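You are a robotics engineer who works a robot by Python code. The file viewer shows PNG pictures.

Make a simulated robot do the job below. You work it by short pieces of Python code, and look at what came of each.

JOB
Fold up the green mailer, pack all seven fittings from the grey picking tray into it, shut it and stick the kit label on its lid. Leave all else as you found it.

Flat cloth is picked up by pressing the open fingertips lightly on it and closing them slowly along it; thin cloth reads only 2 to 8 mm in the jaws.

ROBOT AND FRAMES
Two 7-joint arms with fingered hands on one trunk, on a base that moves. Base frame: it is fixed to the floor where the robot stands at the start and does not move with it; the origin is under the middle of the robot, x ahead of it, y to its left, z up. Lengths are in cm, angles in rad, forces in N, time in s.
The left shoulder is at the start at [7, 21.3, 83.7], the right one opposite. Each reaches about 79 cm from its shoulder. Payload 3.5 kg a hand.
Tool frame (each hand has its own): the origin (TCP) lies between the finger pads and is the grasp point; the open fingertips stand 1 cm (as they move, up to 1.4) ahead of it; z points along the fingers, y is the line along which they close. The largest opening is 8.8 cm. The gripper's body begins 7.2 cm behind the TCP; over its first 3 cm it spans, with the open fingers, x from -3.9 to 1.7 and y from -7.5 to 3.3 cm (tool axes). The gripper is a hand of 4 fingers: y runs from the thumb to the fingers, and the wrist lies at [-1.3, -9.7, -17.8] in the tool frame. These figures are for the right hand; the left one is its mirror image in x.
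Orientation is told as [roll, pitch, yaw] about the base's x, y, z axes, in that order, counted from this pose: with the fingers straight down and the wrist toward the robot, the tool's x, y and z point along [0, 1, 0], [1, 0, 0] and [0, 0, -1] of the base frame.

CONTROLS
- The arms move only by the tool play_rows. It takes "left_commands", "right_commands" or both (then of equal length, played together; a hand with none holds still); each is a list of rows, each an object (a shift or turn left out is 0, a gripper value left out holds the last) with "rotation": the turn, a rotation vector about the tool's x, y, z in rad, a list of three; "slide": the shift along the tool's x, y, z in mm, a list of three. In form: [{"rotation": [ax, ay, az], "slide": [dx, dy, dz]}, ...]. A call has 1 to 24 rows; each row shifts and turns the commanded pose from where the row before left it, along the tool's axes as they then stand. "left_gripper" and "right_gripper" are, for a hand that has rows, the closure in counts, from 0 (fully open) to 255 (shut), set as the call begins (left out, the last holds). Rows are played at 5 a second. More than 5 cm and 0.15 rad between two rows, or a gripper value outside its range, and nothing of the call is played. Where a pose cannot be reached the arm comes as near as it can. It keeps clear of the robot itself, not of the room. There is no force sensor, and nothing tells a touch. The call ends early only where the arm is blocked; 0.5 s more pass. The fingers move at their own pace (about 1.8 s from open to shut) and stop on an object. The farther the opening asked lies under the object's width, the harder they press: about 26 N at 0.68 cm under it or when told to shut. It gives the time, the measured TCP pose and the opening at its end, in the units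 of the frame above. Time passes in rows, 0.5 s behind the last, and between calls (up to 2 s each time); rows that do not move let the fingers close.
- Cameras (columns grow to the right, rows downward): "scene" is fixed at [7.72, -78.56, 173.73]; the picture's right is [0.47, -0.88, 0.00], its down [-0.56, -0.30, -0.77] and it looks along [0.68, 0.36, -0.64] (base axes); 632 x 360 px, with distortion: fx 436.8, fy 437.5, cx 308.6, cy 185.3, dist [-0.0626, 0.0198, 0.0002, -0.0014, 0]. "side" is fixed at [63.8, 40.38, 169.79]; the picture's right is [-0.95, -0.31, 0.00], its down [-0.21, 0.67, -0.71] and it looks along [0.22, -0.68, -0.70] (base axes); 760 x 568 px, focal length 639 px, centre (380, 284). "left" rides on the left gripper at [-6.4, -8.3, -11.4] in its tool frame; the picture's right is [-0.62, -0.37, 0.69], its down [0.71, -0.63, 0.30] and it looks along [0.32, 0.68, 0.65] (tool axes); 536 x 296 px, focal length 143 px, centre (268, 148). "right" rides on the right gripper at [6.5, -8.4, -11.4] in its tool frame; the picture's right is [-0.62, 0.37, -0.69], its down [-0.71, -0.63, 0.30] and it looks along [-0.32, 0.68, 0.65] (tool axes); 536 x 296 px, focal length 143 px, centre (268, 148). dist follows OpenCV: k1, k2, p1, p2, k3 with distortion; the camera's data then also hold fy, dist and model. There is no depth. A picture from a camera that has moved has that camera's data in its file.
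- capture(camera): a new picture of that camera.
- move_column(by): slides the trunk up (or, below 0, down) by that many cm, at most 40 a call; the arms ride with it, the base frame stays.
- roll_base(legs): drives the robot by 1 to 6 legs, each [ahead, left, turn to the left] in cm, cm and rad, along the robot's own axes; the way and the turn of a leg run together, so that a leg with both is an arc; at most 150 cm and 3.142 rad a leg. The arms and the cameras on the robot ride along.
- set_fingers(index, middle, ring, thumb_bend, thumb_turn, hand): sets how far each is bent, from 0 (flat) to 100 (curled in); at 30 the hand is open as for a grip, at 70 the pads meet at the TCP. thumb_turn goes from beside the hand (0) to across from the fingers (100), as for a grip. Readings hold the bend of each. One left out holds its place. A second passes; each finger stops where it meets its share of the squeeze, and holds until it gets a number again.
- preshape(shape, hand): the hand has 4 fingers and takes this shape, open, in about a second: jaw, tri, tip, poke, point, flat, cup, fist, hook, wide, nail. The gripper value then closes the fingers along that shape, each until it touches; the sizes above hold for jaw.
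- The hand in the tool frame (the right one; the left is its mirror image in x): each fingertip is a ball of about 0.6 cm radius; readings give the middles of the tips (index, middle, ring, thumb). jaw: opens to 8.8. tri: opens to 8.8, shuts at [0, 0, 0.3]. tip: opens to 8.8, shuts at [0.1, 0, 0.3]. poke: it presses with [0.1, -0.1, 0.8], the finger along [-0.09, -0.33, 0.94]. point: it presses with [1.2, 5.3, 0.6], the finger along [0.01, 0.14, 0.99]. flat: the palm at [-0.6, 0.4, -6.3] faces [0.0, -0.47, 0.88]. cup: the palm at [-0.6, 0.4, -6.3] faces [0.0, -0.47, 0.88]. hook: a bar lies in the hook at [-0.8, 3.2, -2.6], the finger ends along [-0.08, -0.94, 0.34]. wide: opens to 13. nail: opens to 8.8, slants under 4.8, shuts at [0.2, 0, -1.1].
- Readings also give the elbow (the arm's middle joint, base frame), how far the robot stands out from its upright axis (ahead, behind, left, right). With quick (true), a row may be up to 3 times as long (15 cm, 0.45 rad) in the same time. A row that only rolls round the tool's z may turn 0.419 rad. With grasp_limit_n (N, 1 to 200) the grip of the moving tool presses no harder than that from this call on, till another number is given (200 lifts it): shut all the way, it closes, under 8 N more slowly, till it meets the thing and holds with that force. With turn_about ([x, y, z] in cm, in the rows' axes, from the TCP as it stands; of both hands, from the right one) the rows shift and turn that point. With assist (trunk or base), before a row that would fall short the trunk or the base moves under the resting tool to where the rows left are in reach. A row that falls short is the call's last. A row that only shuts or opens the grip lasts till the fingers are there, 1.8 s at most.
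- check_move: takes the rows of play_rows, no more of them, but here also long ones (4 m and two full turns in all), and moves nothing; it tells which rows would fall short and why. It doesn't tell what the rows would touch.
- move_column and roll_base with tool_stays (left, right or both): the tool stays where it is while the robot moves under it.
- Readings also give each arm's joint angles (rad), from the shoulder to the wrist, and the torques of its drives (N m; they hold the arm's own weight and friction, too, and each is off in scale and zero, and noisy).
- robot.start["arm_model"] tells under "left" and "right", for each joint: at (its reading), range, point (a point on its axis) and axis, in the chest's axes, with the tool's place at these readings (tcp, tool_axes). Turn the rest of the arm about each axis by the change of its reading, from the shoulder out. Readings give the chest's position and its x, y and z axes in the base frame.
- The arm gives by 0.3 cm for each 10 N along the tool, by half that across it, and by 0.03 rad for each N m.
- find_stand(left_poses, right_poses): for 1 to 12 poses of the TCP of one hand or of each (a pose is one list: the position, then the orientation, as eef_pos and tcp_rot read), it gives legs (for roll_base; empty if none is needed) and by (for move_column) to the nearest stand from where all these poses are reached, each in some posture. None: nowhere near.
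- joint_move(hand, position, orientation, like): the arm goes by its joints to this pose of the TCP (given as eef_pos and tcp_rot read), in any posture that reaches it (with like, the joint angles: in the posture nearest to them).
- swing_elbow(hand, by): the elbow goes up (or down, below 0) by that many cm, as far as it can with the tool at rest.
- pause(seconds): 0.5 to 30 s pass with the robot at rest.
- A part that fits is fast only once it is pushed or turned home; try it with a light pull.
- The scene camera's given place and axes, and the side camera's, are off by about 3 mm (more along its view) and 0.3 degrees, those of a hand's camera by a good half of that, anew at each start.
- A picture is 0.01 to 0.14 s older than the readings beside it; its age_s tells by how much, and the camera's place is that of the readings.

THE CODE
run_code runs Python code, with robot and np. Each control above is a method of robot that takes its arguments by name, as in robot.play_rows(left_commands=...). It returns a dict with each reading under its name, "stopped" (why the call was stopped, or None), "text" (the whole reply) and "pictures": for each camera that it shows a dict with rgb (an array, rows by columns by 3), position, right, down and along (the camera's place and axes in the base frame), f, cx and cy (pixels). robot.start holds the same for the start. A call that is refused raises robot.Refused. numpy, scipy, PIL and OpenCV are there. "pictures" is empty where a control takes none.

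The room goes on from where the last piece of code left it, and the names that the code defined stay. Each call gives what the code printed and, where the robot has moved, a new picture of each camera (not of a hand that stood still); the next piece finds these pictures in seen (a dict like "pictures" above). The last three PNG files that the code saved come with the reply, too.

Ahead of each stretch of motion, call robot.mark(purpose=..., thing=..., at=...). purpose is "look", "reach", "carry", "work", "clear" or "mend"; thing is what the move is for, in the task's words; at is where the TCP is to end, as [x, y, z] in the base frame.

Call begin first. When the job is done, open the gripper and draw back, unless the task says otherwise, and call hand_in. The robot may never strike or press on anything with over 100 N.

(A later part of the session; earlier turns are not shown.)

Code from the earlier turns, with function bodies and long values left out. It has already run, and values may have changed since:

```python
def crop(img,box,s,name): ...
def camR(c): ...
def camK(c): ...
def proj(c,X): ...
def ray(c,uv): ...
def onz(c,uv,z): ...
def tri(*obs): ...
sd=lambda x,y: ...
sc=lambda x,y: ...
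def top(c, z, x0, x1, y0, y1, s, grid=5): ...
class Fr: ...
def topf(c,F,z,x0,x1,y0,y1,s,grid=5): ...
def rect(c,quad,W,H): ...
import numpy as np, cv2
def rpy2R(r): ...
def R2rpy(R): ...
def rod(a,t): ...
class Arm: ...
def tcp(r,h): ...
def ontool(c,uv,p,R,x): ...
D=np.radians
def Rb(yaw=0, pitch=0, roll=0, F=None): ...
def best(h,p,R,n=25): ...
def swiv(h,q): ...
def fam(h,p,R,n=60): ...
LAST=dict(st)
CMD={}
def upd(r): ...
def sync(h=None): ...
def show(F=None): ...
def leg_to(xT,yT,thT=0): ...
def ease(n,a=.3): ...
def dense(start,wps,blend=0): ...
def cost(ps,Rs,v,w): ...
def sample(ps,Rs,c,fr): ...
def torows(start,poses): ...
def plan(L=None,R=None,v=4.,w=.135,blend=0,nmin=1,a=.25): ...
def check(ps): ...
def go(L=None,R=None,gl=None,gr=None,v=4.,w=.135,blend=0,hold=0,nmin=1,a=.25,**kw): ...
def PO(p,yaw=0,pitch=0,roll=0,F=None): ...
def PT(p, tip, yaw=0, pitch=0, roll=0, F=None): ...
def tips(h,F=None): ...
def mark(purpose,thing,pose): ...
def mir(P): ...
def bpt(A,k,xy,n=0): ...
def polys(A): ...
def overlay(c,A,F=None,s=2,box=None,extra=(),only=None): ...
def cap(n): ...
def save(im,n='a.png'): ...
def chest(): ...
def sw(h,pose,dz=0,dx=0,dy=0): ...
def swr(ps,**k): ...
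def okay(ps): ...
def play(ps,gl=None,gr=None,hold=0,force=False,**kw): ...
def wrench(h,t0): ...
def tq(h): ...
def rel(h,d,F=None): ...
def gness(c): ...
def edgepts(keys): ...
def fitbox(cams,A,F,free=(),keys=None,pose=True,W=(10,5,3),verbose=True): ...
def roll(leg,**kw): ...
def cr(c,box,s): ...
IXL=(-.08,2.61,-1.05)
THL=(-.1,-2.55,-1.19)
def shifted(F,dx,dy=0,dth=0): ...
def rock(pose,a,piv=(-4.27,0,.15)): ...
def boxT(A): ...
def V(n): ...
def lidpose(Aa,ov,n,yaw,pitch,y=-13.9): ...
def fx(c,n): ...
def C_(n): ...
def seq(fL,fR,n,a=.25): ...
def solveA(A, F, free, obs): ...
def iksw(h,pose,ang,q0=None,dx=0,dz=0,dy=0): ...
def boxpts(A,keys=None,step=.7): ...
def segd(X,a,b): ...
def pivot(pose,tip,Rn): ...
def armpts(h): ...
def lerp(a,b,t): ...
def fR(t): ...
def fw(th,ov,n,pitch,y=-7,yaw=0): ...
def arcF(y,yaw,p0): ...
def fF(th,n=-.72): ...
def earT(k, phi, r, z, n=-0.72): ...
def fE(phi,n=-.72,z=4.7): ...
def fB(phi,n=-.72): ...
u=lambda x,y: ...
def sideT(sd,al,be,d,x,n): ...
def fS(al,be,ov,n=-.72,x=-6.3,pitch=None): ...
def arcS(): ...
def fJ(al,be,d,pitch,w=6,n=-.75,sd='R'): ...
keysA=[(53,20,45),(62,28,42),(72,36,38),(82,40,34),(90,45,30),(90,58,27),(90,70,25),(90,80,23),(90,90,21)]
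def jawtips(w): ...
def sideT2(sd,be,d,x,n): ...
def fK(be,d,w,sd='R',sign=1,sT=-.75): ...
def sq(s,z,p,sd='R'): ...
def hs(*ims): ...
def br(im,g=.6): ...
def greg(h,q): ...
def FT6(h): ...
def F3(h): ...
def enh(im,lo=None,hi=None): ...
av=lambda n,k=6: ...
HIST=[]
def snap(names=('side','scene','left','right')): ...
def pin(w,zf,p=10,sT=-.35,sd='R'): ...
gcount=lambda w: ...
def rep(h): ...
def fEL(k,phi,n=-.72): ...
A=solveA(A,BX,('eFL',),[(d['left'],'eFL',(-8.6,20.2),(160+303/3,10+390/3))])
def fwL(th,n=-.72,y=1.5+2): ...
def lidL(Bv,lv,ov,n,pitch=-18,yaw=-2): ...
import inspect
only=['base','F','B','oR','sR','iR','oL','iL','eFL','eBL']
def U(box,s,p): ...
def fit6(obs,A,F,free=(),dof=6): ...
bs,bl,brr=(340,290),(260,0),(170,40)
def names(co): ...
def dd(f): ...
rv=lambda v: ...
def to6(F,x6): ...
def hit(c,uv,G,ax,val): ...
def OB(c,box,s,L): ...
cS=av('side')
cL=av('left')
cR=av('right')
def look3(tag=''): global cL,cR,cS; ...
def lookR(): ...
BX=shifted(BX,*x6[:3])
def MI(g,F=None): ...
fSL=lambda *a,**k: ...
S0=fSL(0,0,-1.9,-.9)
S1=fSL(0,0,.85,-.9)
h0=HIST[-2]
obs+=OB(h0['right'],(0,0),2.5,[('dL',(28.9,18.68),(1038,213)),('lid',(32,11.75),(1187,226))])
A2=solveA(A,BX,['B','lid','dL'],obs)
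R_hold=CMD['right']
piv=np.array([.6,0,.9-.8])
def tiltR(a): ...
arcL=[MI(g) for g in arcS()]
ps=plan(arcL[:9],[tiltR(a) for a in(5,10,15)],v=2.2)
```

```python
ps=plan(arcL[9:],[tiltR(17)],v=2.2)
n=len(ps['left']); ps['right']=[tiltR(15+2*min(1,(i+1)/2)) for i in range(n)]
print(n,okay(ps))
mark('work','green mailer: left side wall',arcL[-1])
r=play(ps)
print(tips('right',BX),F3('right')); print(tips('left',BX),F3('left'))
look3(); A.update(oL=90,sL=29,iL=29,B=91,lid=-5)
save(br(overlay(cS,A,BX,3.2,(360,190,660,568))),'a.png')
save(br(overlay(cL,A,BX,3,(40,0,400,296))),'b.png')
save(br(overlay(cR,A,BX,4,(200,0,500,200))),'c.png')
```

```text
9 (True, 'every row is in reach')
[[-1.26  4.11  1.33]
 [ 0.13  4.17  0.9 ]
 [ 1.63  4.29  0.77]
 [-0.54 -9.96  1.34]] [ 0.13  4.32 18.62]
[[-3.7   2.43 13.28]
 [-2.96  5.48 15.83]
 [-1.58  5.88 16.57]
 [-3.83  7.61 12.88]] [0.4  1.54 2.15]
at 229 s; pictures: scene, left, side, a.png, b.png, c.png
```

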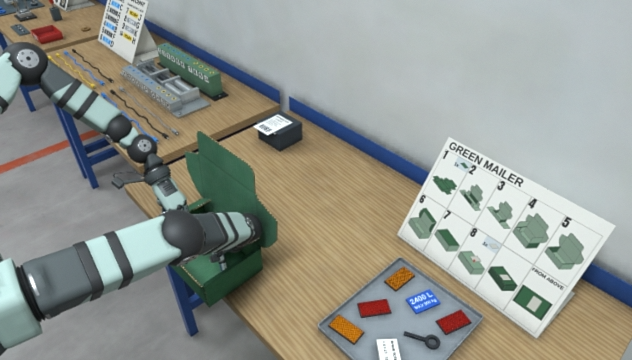

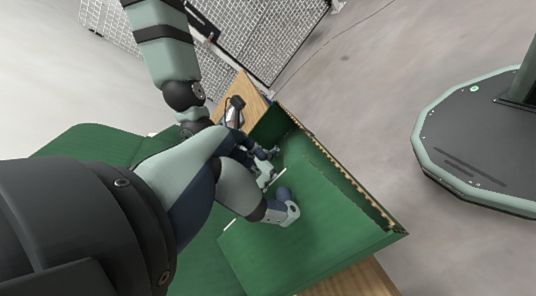

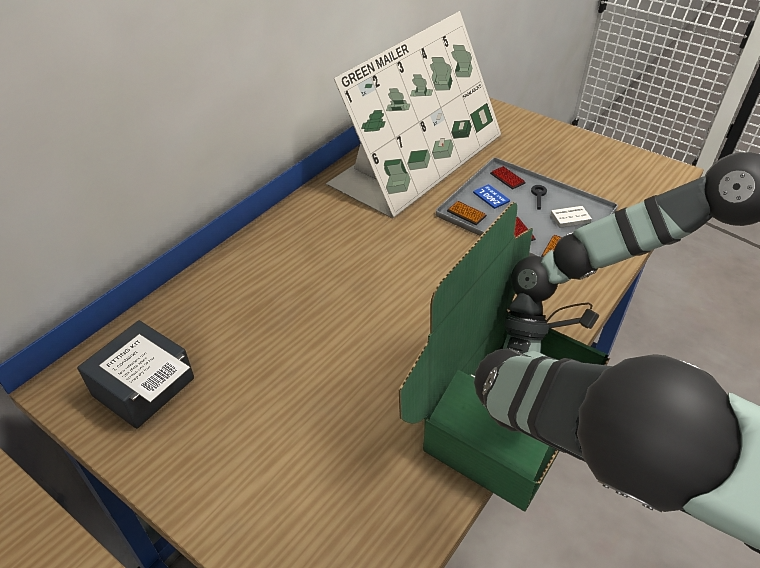

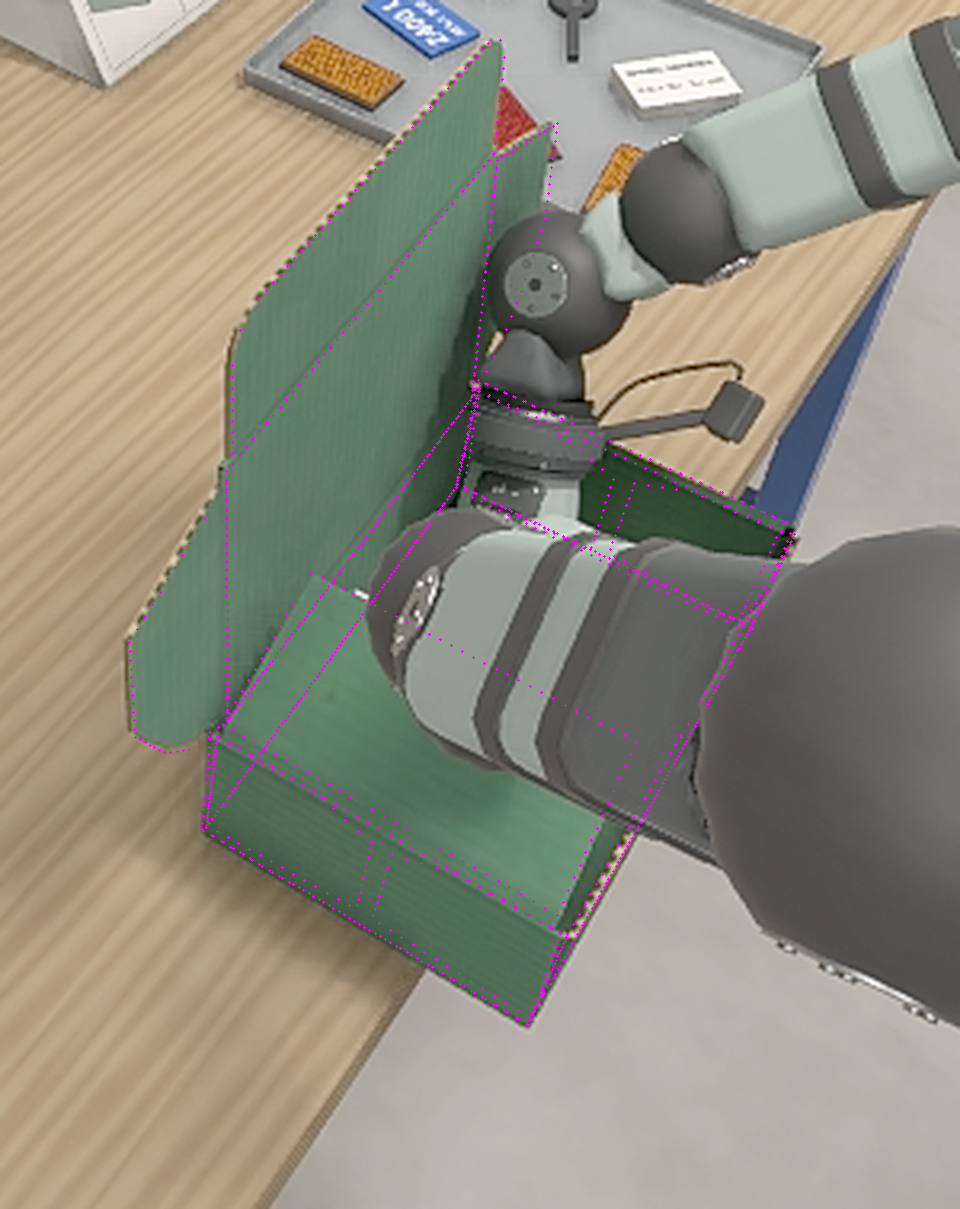

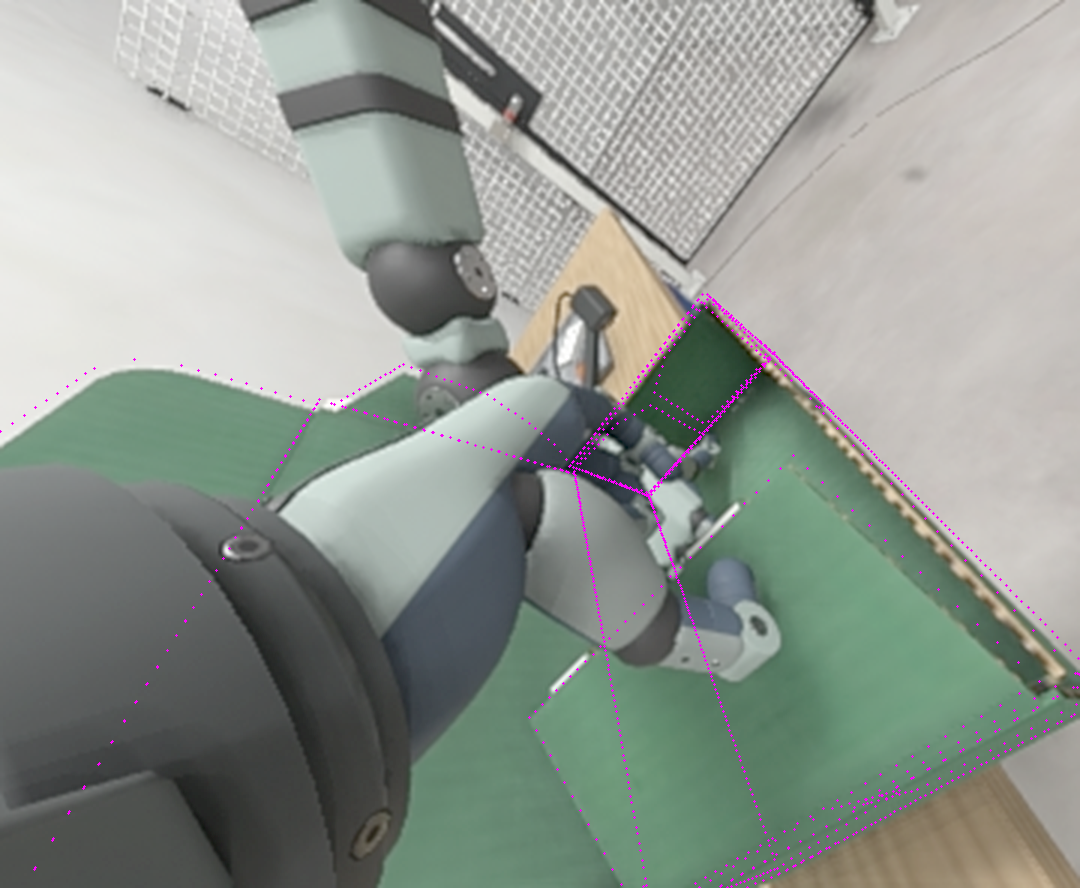

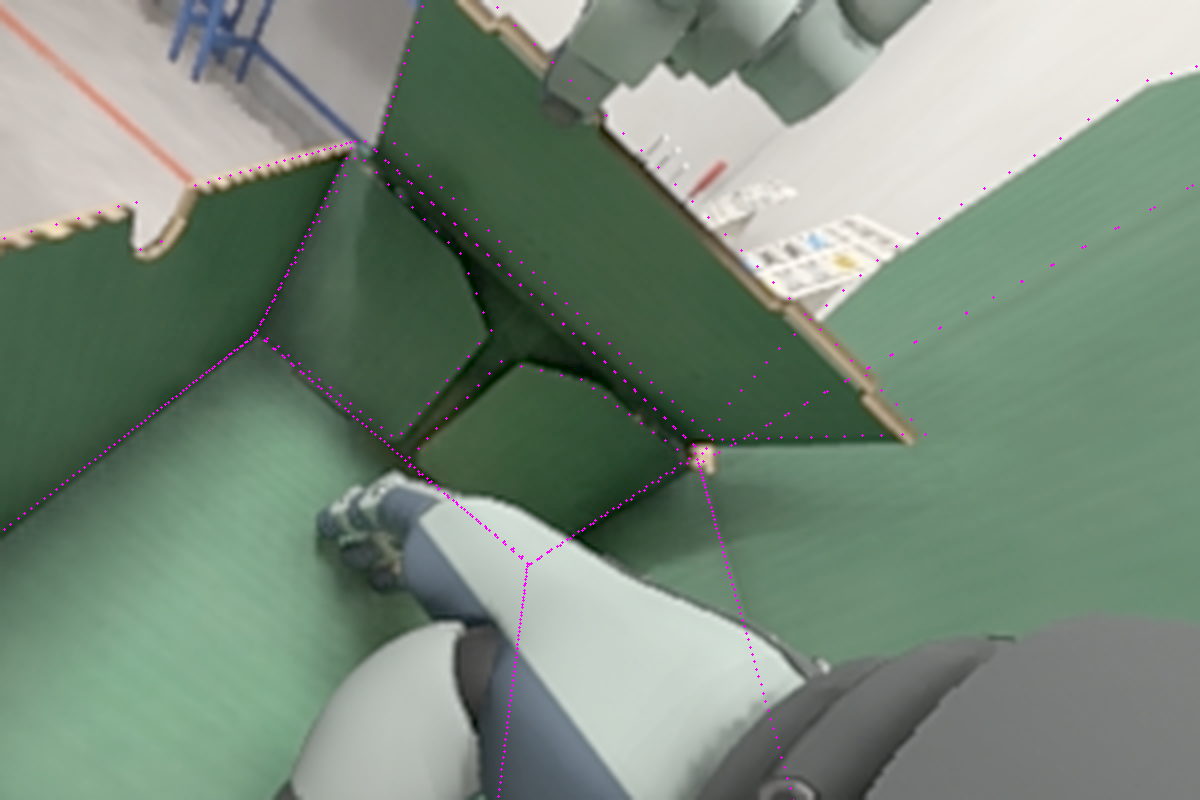

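```python
X=-3.0
Lw=[fSL(90,46,1.5,x=-3.8),fSL(84,36,1.4,x=-3.6),fSL(70,28,1.2,x=-3.3),fSL(57,21,.8,x=-3),fSL(50,17,-.6,x=-2.8),fSL(48,17,-2.7,x=-2.5,pitch=12),PO((-1.4,26.3,14.6),-90,35)]
ps=plan(Lw,None,v=3.2,blend=1.0); print(len(ps['left']),okay(ps),swr(ps))
for a in ps['left']: print(BX.l(a[0]+a[1]@IXL).round(1),BX.l(a[0]+a[1]@THL).round(1))
g=fJ(53,20,5.5,45,n=-2.6,sd='L'); print(BX.l(g[0]),BX.l(g[0]+g[1]@[1.3,-9.7,-17.8]))
print(bpt({'oL':53,'sL':10,'iL':10},'iL',(0,29.38)))
```

```text
11 (True, 'every row is in reach') {'left': (np.float64(42.5), np.float64(51.4))}
[-3.8  3.2 13.5] [-3.8  8.3 13.2]
[-3.7  5.  14.5] [-3.7 10.1 14.2]
[-3.4  8.  15. ] [-3.5 13.1 14.7]
[-3.2 11.  15. ] [-3.2 16.2 14.6]
[-3.  14.  14.4] [-3.  19.2 14.1]
[-2.8 17.  14.7] [-2.8 22.2 14.4]
[-2.4 18.7 16.6] [-2.5 23.8 15.6]
[-2.1 20.7 16.8] [-2.1 25.6 15.1]
[-1.8 22.8 16.9] [-1.8 27.4 14.6]
[-1.6 24.1 16.9] [-1.6 28.5 14.3]
[-1.5 24.8 17. ] [-1.5 29.1 14.1]
[-0.9  24.77  9.31] [ 0.4  44.21 15.04]
[ 0.   20.2  14.78]
at 229 s; pictures: scene, side
```

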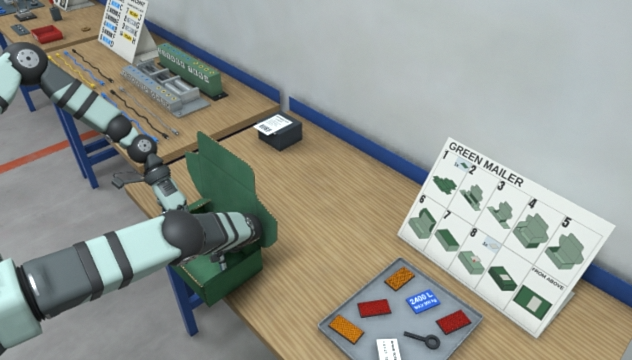

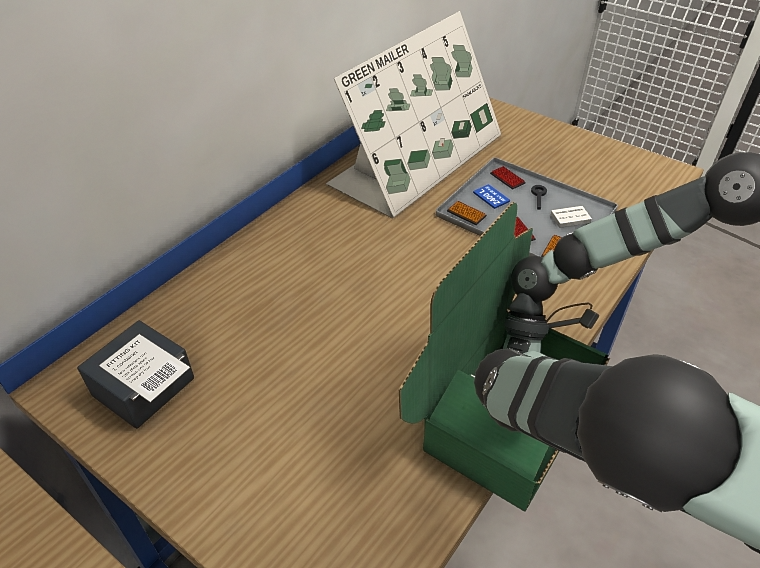

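```python
mark('reach','green mailer: left inner wall',g)
r=play(ps)
upd(robot.preshape(shape='jaw',hand='left'))
print(tips('left',BX),F3('right'))
look3(); A.update(oL=53,sL=10,iL=10)
save(br(overlay(cS,A,BX,3.2,(360,190,660,568))),'a.png')
save(br(overlay(cL,A,BX,3,(40,0,400,296))),'b.png')
save(br(overlay(cR,A,BX,4,(200,0,500,200))),'c.png')
```

```text
[[-1.83 22.17 17.04]
 [-0.52 22.12 17.  ]
 [ 0.73 22.47 17.01]
 [-1.68 30.03 11.82]] [ 0.47  3.87 17.85]
at 234 s; pictures: scene, left, side, a.png, b.png, c.png
```

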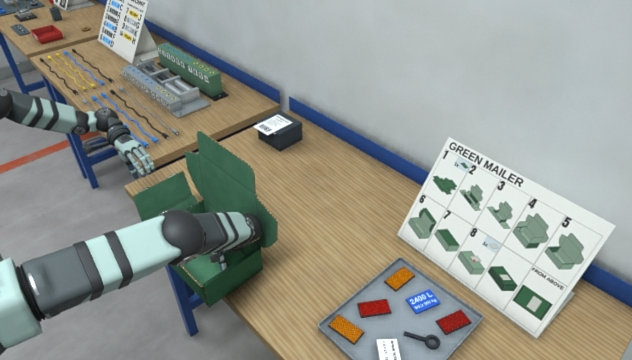

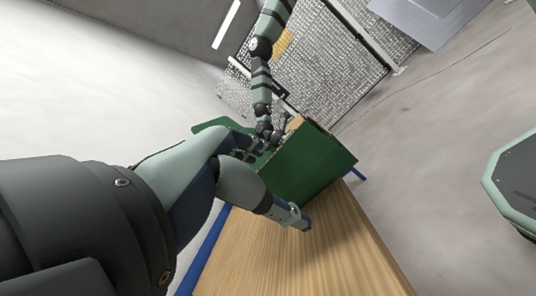

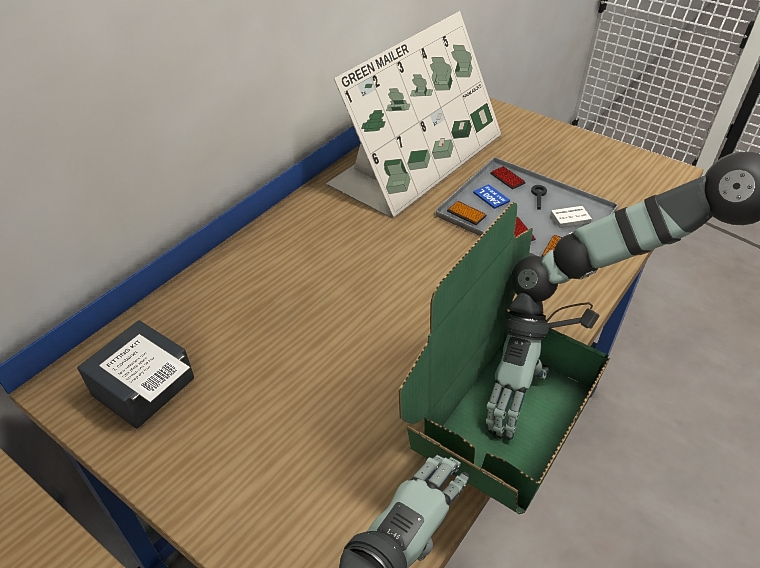

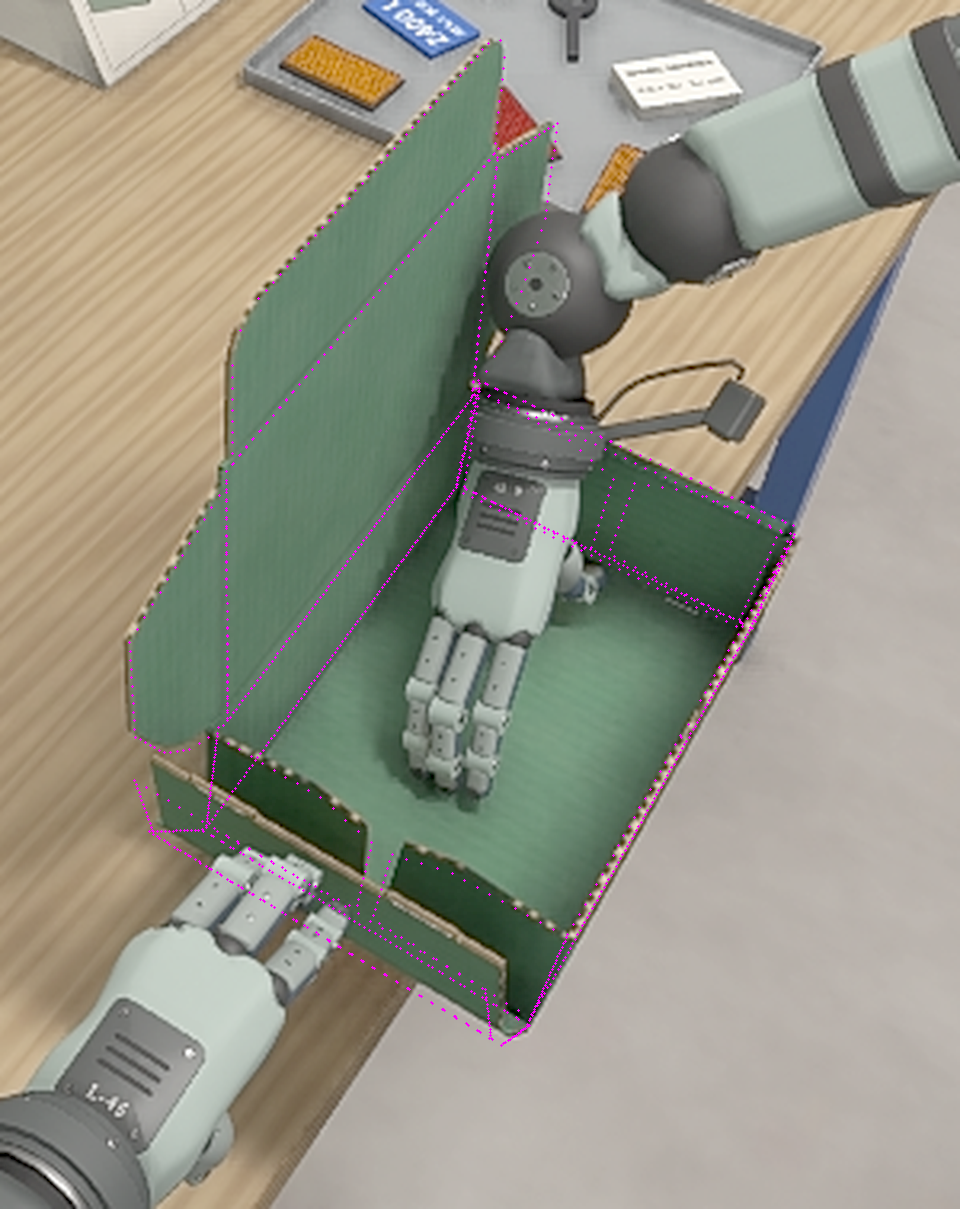

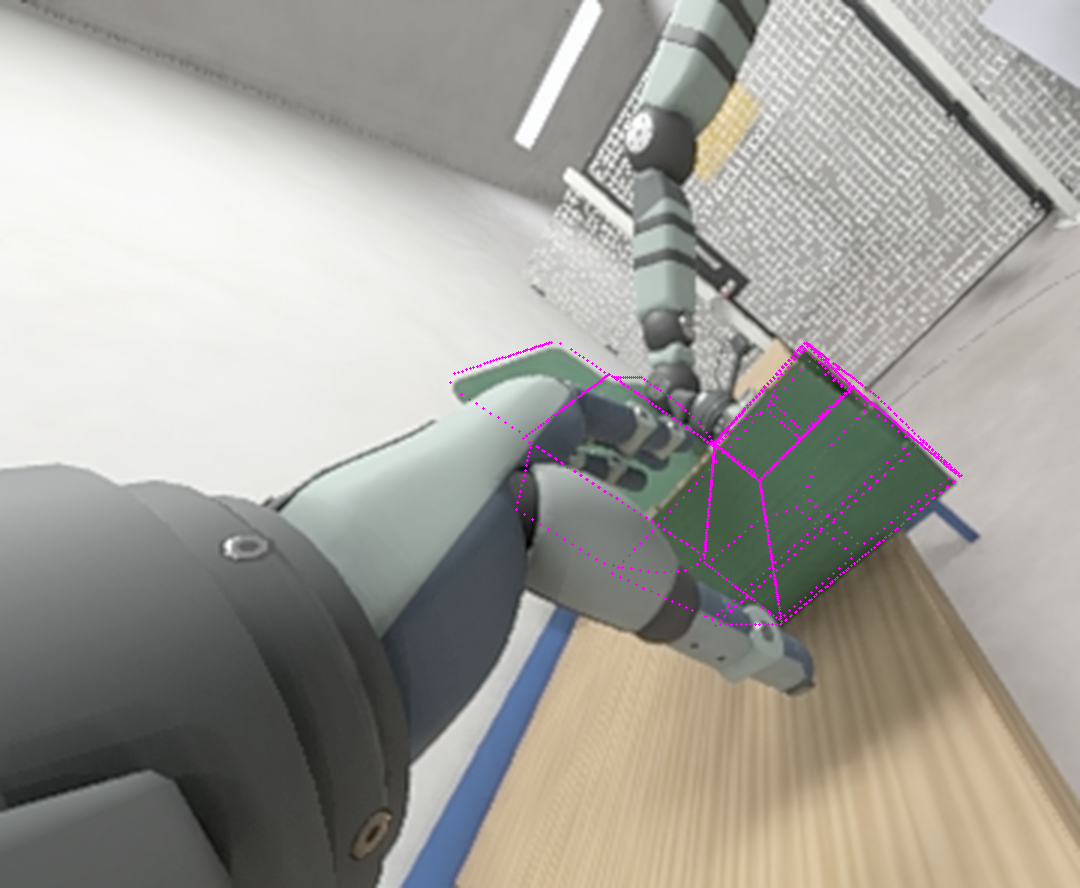

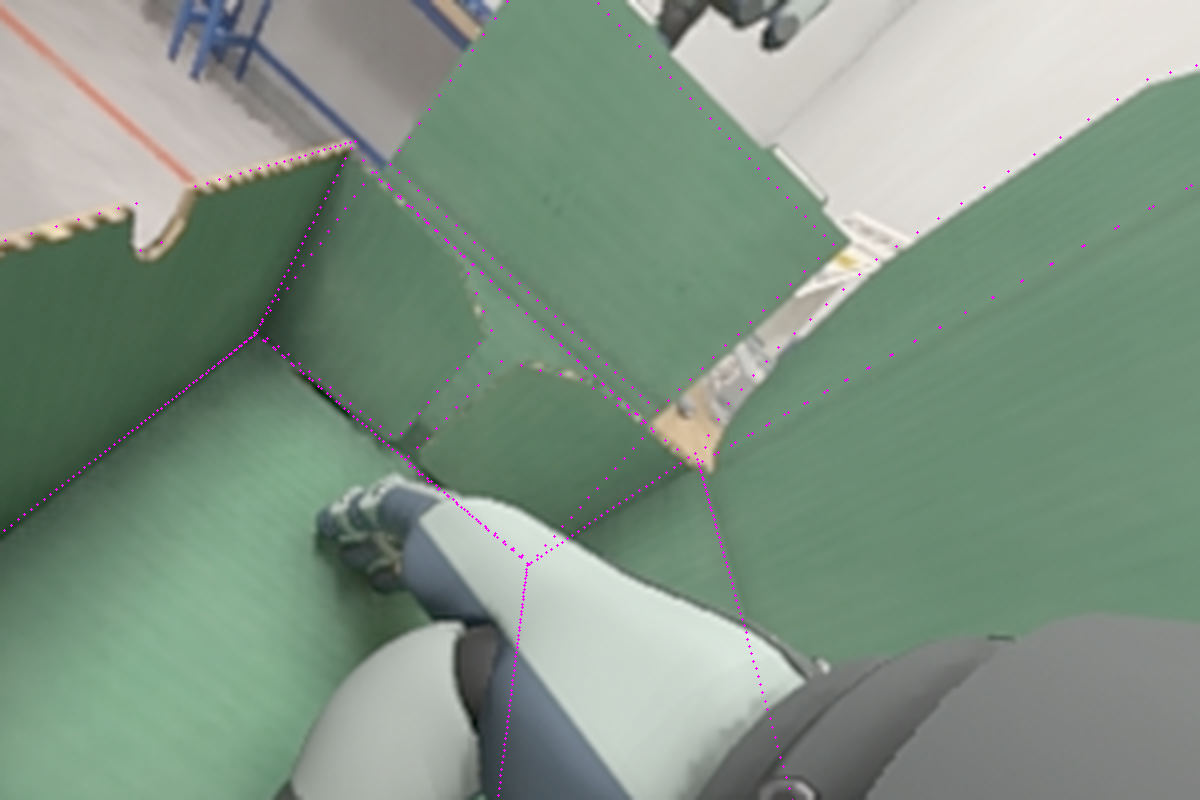

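```python
fJL=lambda *a,**k:fJ(*a,sd='L',**k)
pinL=lambda w,z,p=10,sT=-.35:pin(w,z,p,sT,'L')
Lw=[fJL(54,21,5.5,45,n=-2.4)]+[fJL(a,b,5.5,p) for a,b,p in keysA[1:]]+[pinL(6,9,20,-.45),pinL(6,7.3,14),pinL(6,5.9,10)]
ps=plan(Lw,None,v=2.3,blend=.6); print(len(ps['left']),okay(ps),swr(ps))
f_,t_=jawtips(6); f_=f_*[-1,1,1]
for a in ps['left']: print(BX.l(a[0]+a[1]@f_).round(1),BX.l(a[0]+a[1]@t_).round(1))
```

```text
14 (True, 'every row is in reach') {'left': (np.float64(47.7), np.float64(54.3))}
[-0.4 23.  15.9] [-1.4 28.9 11.7]
[-0.3 22.6 14.9] [-1.3 28.3 10.4]
[-0.2 22.  13.4] [-1.1 27.5  8.6]
[ 0.  20.9 12.1] [-0.9 26.1  7. ]
[-0.  18.8 12.9] [-1.  24.1  7.9]
[ 0.  16.7 13.5] [-0.9 22.2  8.7]
[ 0.  14.4 13.9] [-0.9 20.2  9.4]
[ 0.  12.1 13.8] [-0.9 18.1  9.7]
[-0.   9.8 13.4] [-1.  16.1  9.6]
[-0.   7.9 11.9] [-1.  14.5  8.7]
[-0.   6.9  9.7] [-1.  13.6  7. ]
[0.  6.2 7.9] [-0.9 13.2  5.9]
[0.  6.  6.6] [-0.9 13.1  5.1]
[0.  6.  5.9] [-0.9 13.1  4.7]
at 234 s; pictures: scene, side
```

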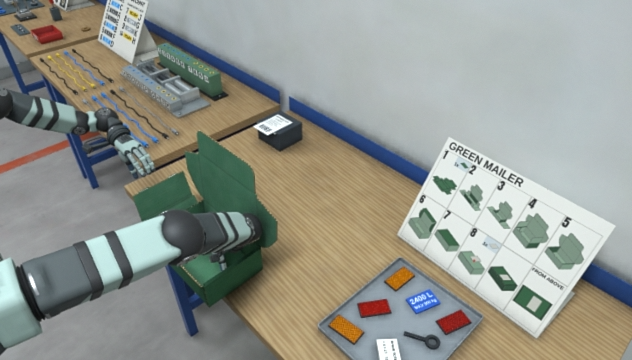

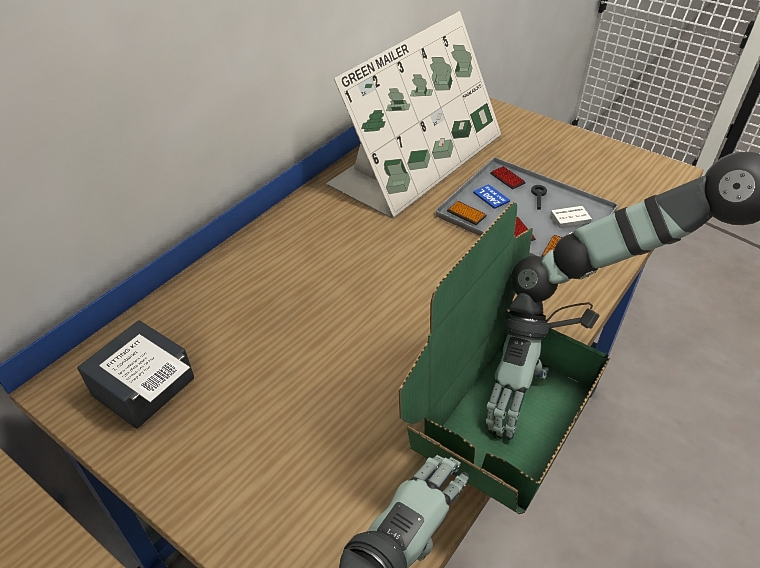

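```python
ps=plan(Lw,None,v=2.0,blend=.6)
mark('work','green mailer: left inner wall',Lw[-1])
r=play(ps,gl=81,grasp_limit_n=200)
rep('left'); print(F3('right'))
look3(); A.update(oL=90,sL=58,iL=58)
save(br(overlay(cS,A,BX,3.2,(360,190,660,568))),'a.png')
save(br(overlay(cL,A,BX,5,(160,40,400,280))),'b.png')
save(br(overlay(cR,A,BX,5,(220,0,460,200))),'c.png')
```

```text
w 6.22 finger s,z 6.98 5.85 thumb -0.71 4.74 F [0.34 4.07 4.5 ] tool y [3.6, 3.71, 3.59, -4.06]
[ 0.92  3.81 18.59]
at 237 s; pictures: scene, left, side, a.png, b.png, c.png
```

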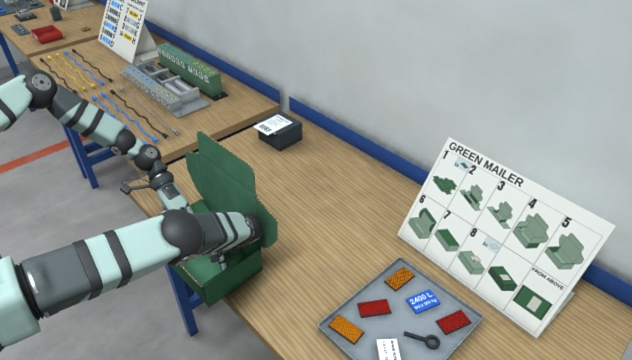

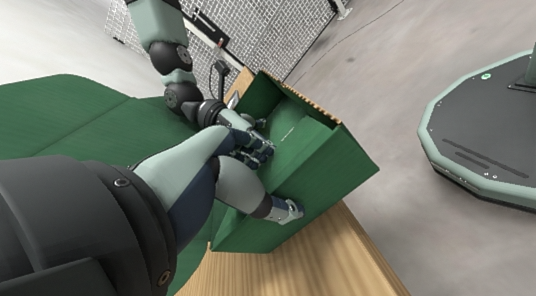

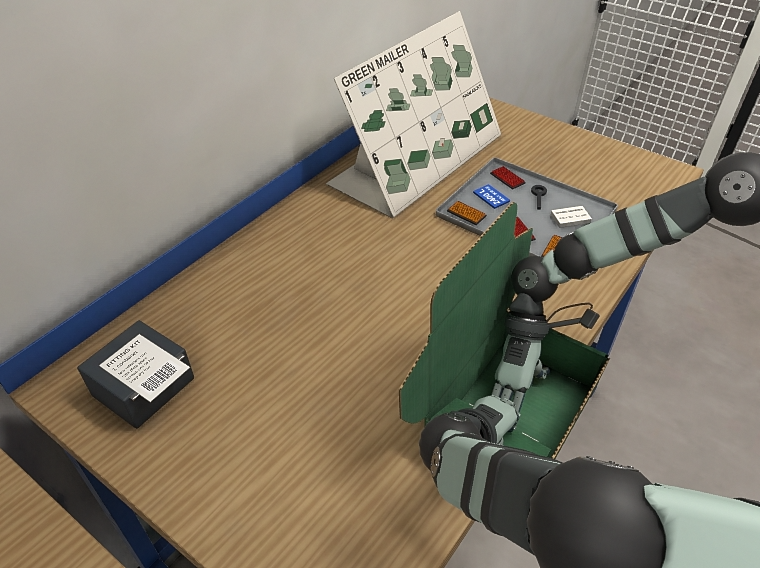

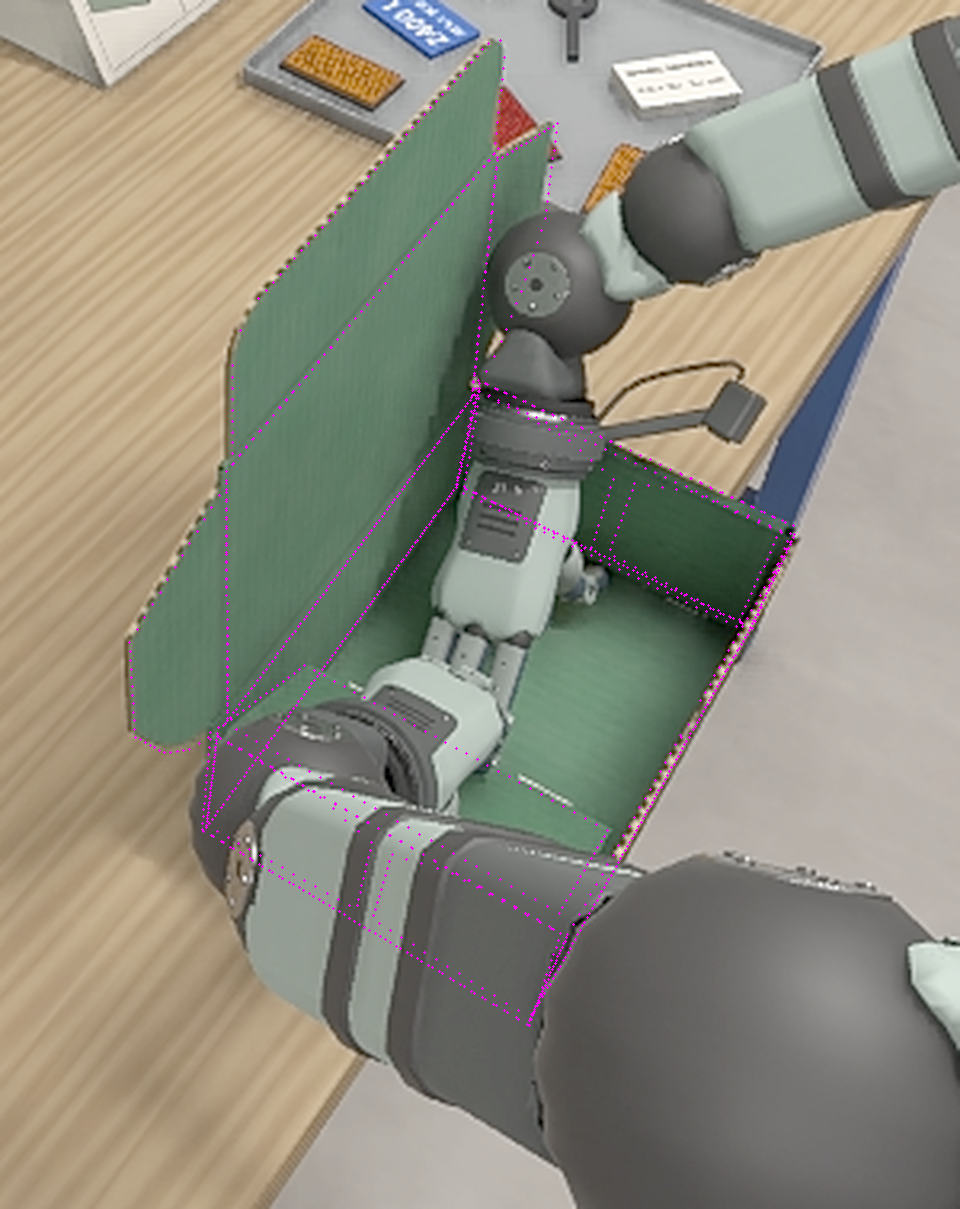

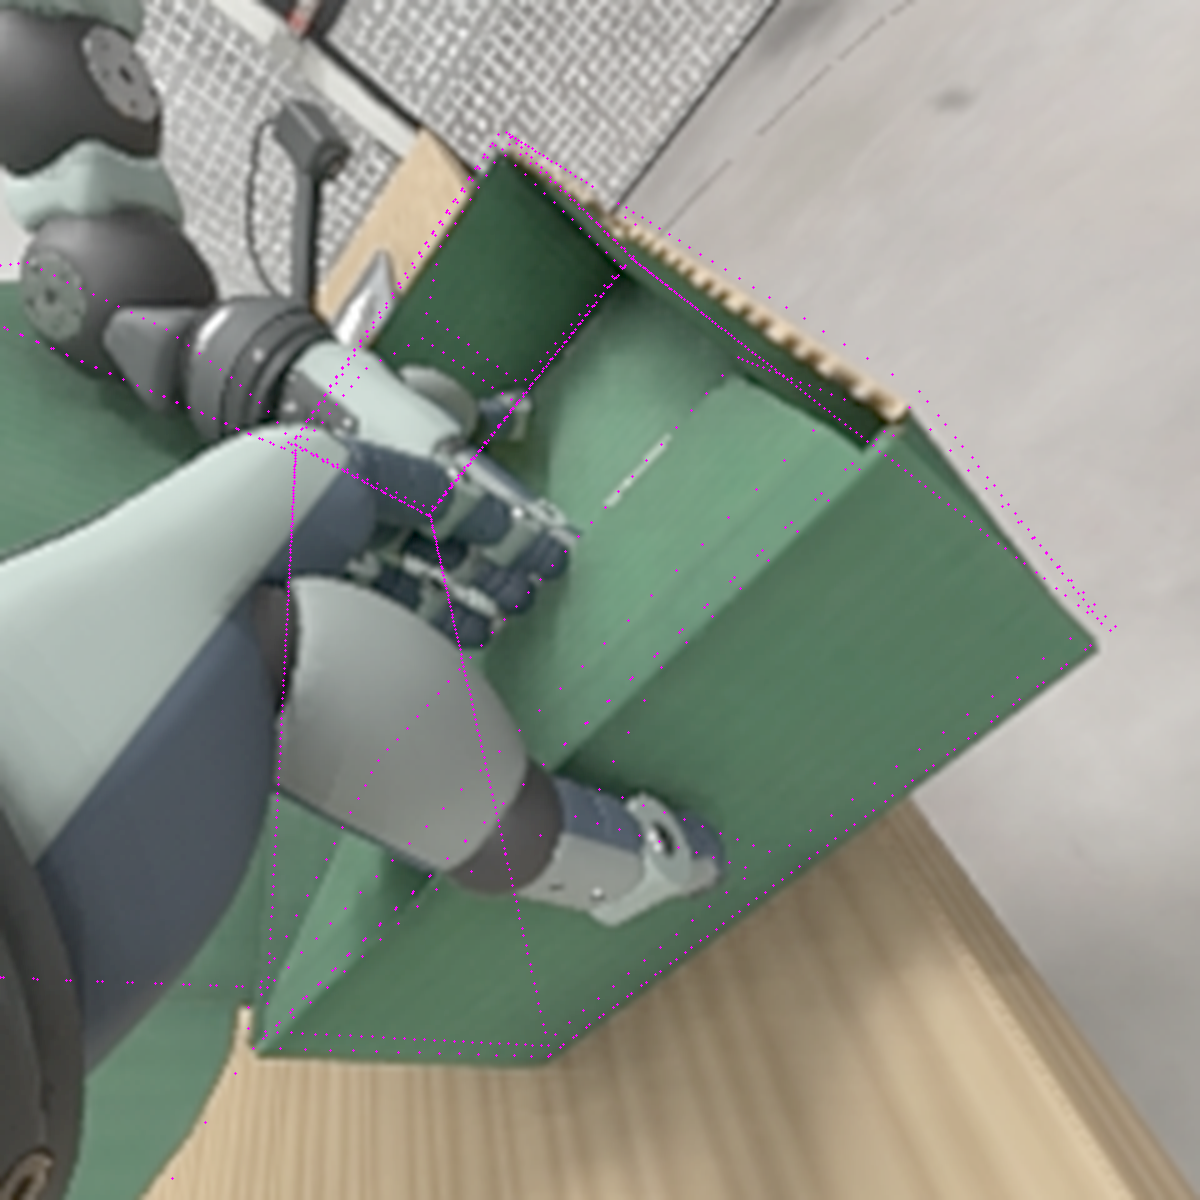

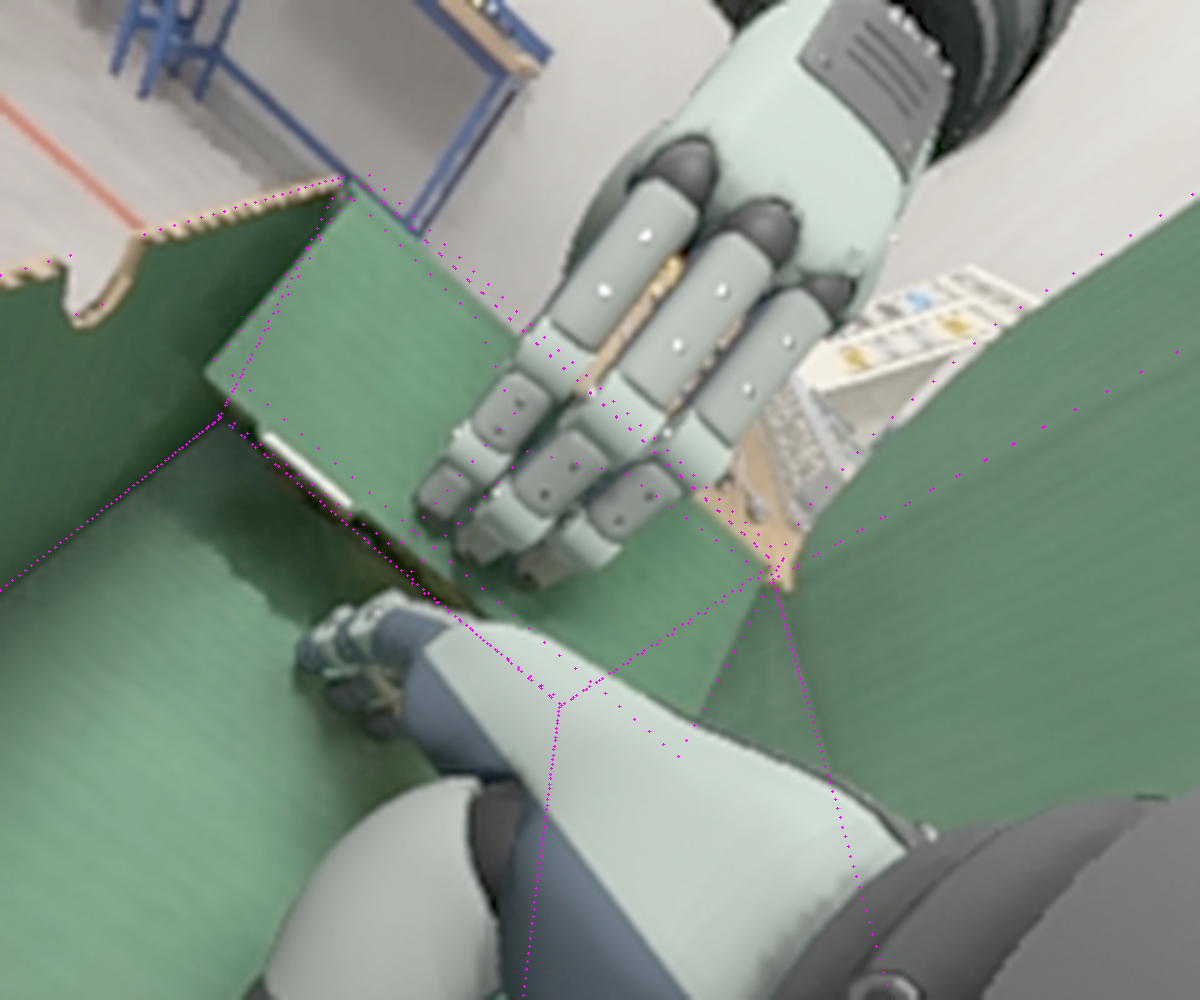

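```python
for w_,z_,p_ in[(4.6,4.45,10),(3.3,3.65,9)]:
    g=pinL(w_,z_,p_); mark('work','green mailer: left inner wall',g)
    r=go(L=[g],gl=gcount(w_),v=1,nmin=2,grasp_limit_n=200)
    rep('left')
    if np.linalg.norm(F3('left'))>14: break
def lookL():
    look3(); rep('left'); print(LAST['left_bend'],LAST['left_fingertips'],BX.l(tcp(LAST,'left')[0]),F3('right'))
    save(br(cr(cL,(160,40,400,280),4.5)),'a.png'); save(br(cr(cR,(240,15,400,175),7)),'b.png')
lookL()
```

```text
w 3.19 finger s,z 4.3 4.67 thumb 0.33 4.11 F [-0.25 11.65  8.92] tool y [1.71, 2.05, 2.5, -1.96]
w 3.19 finger s,z 4.3 4.67 thumb 0.33 4.11 F [-0.25 11.65  8.92] tool y [1.71, 2.05, 2.5, -1.96]
[61.0, 58.0, 53.0, 54.0, 100.0] [[-0.52, 1.71, 0.19], [0.93, 2.05, 0.28], [2.17, 2.5, 0.04], [0.03, -1.96, 0.18]] [-1.02 10.54  4.61] [ 0.99  0.61 22.22]
at 239 s; pictures: scene, right, left, side, a.png, b.png
```

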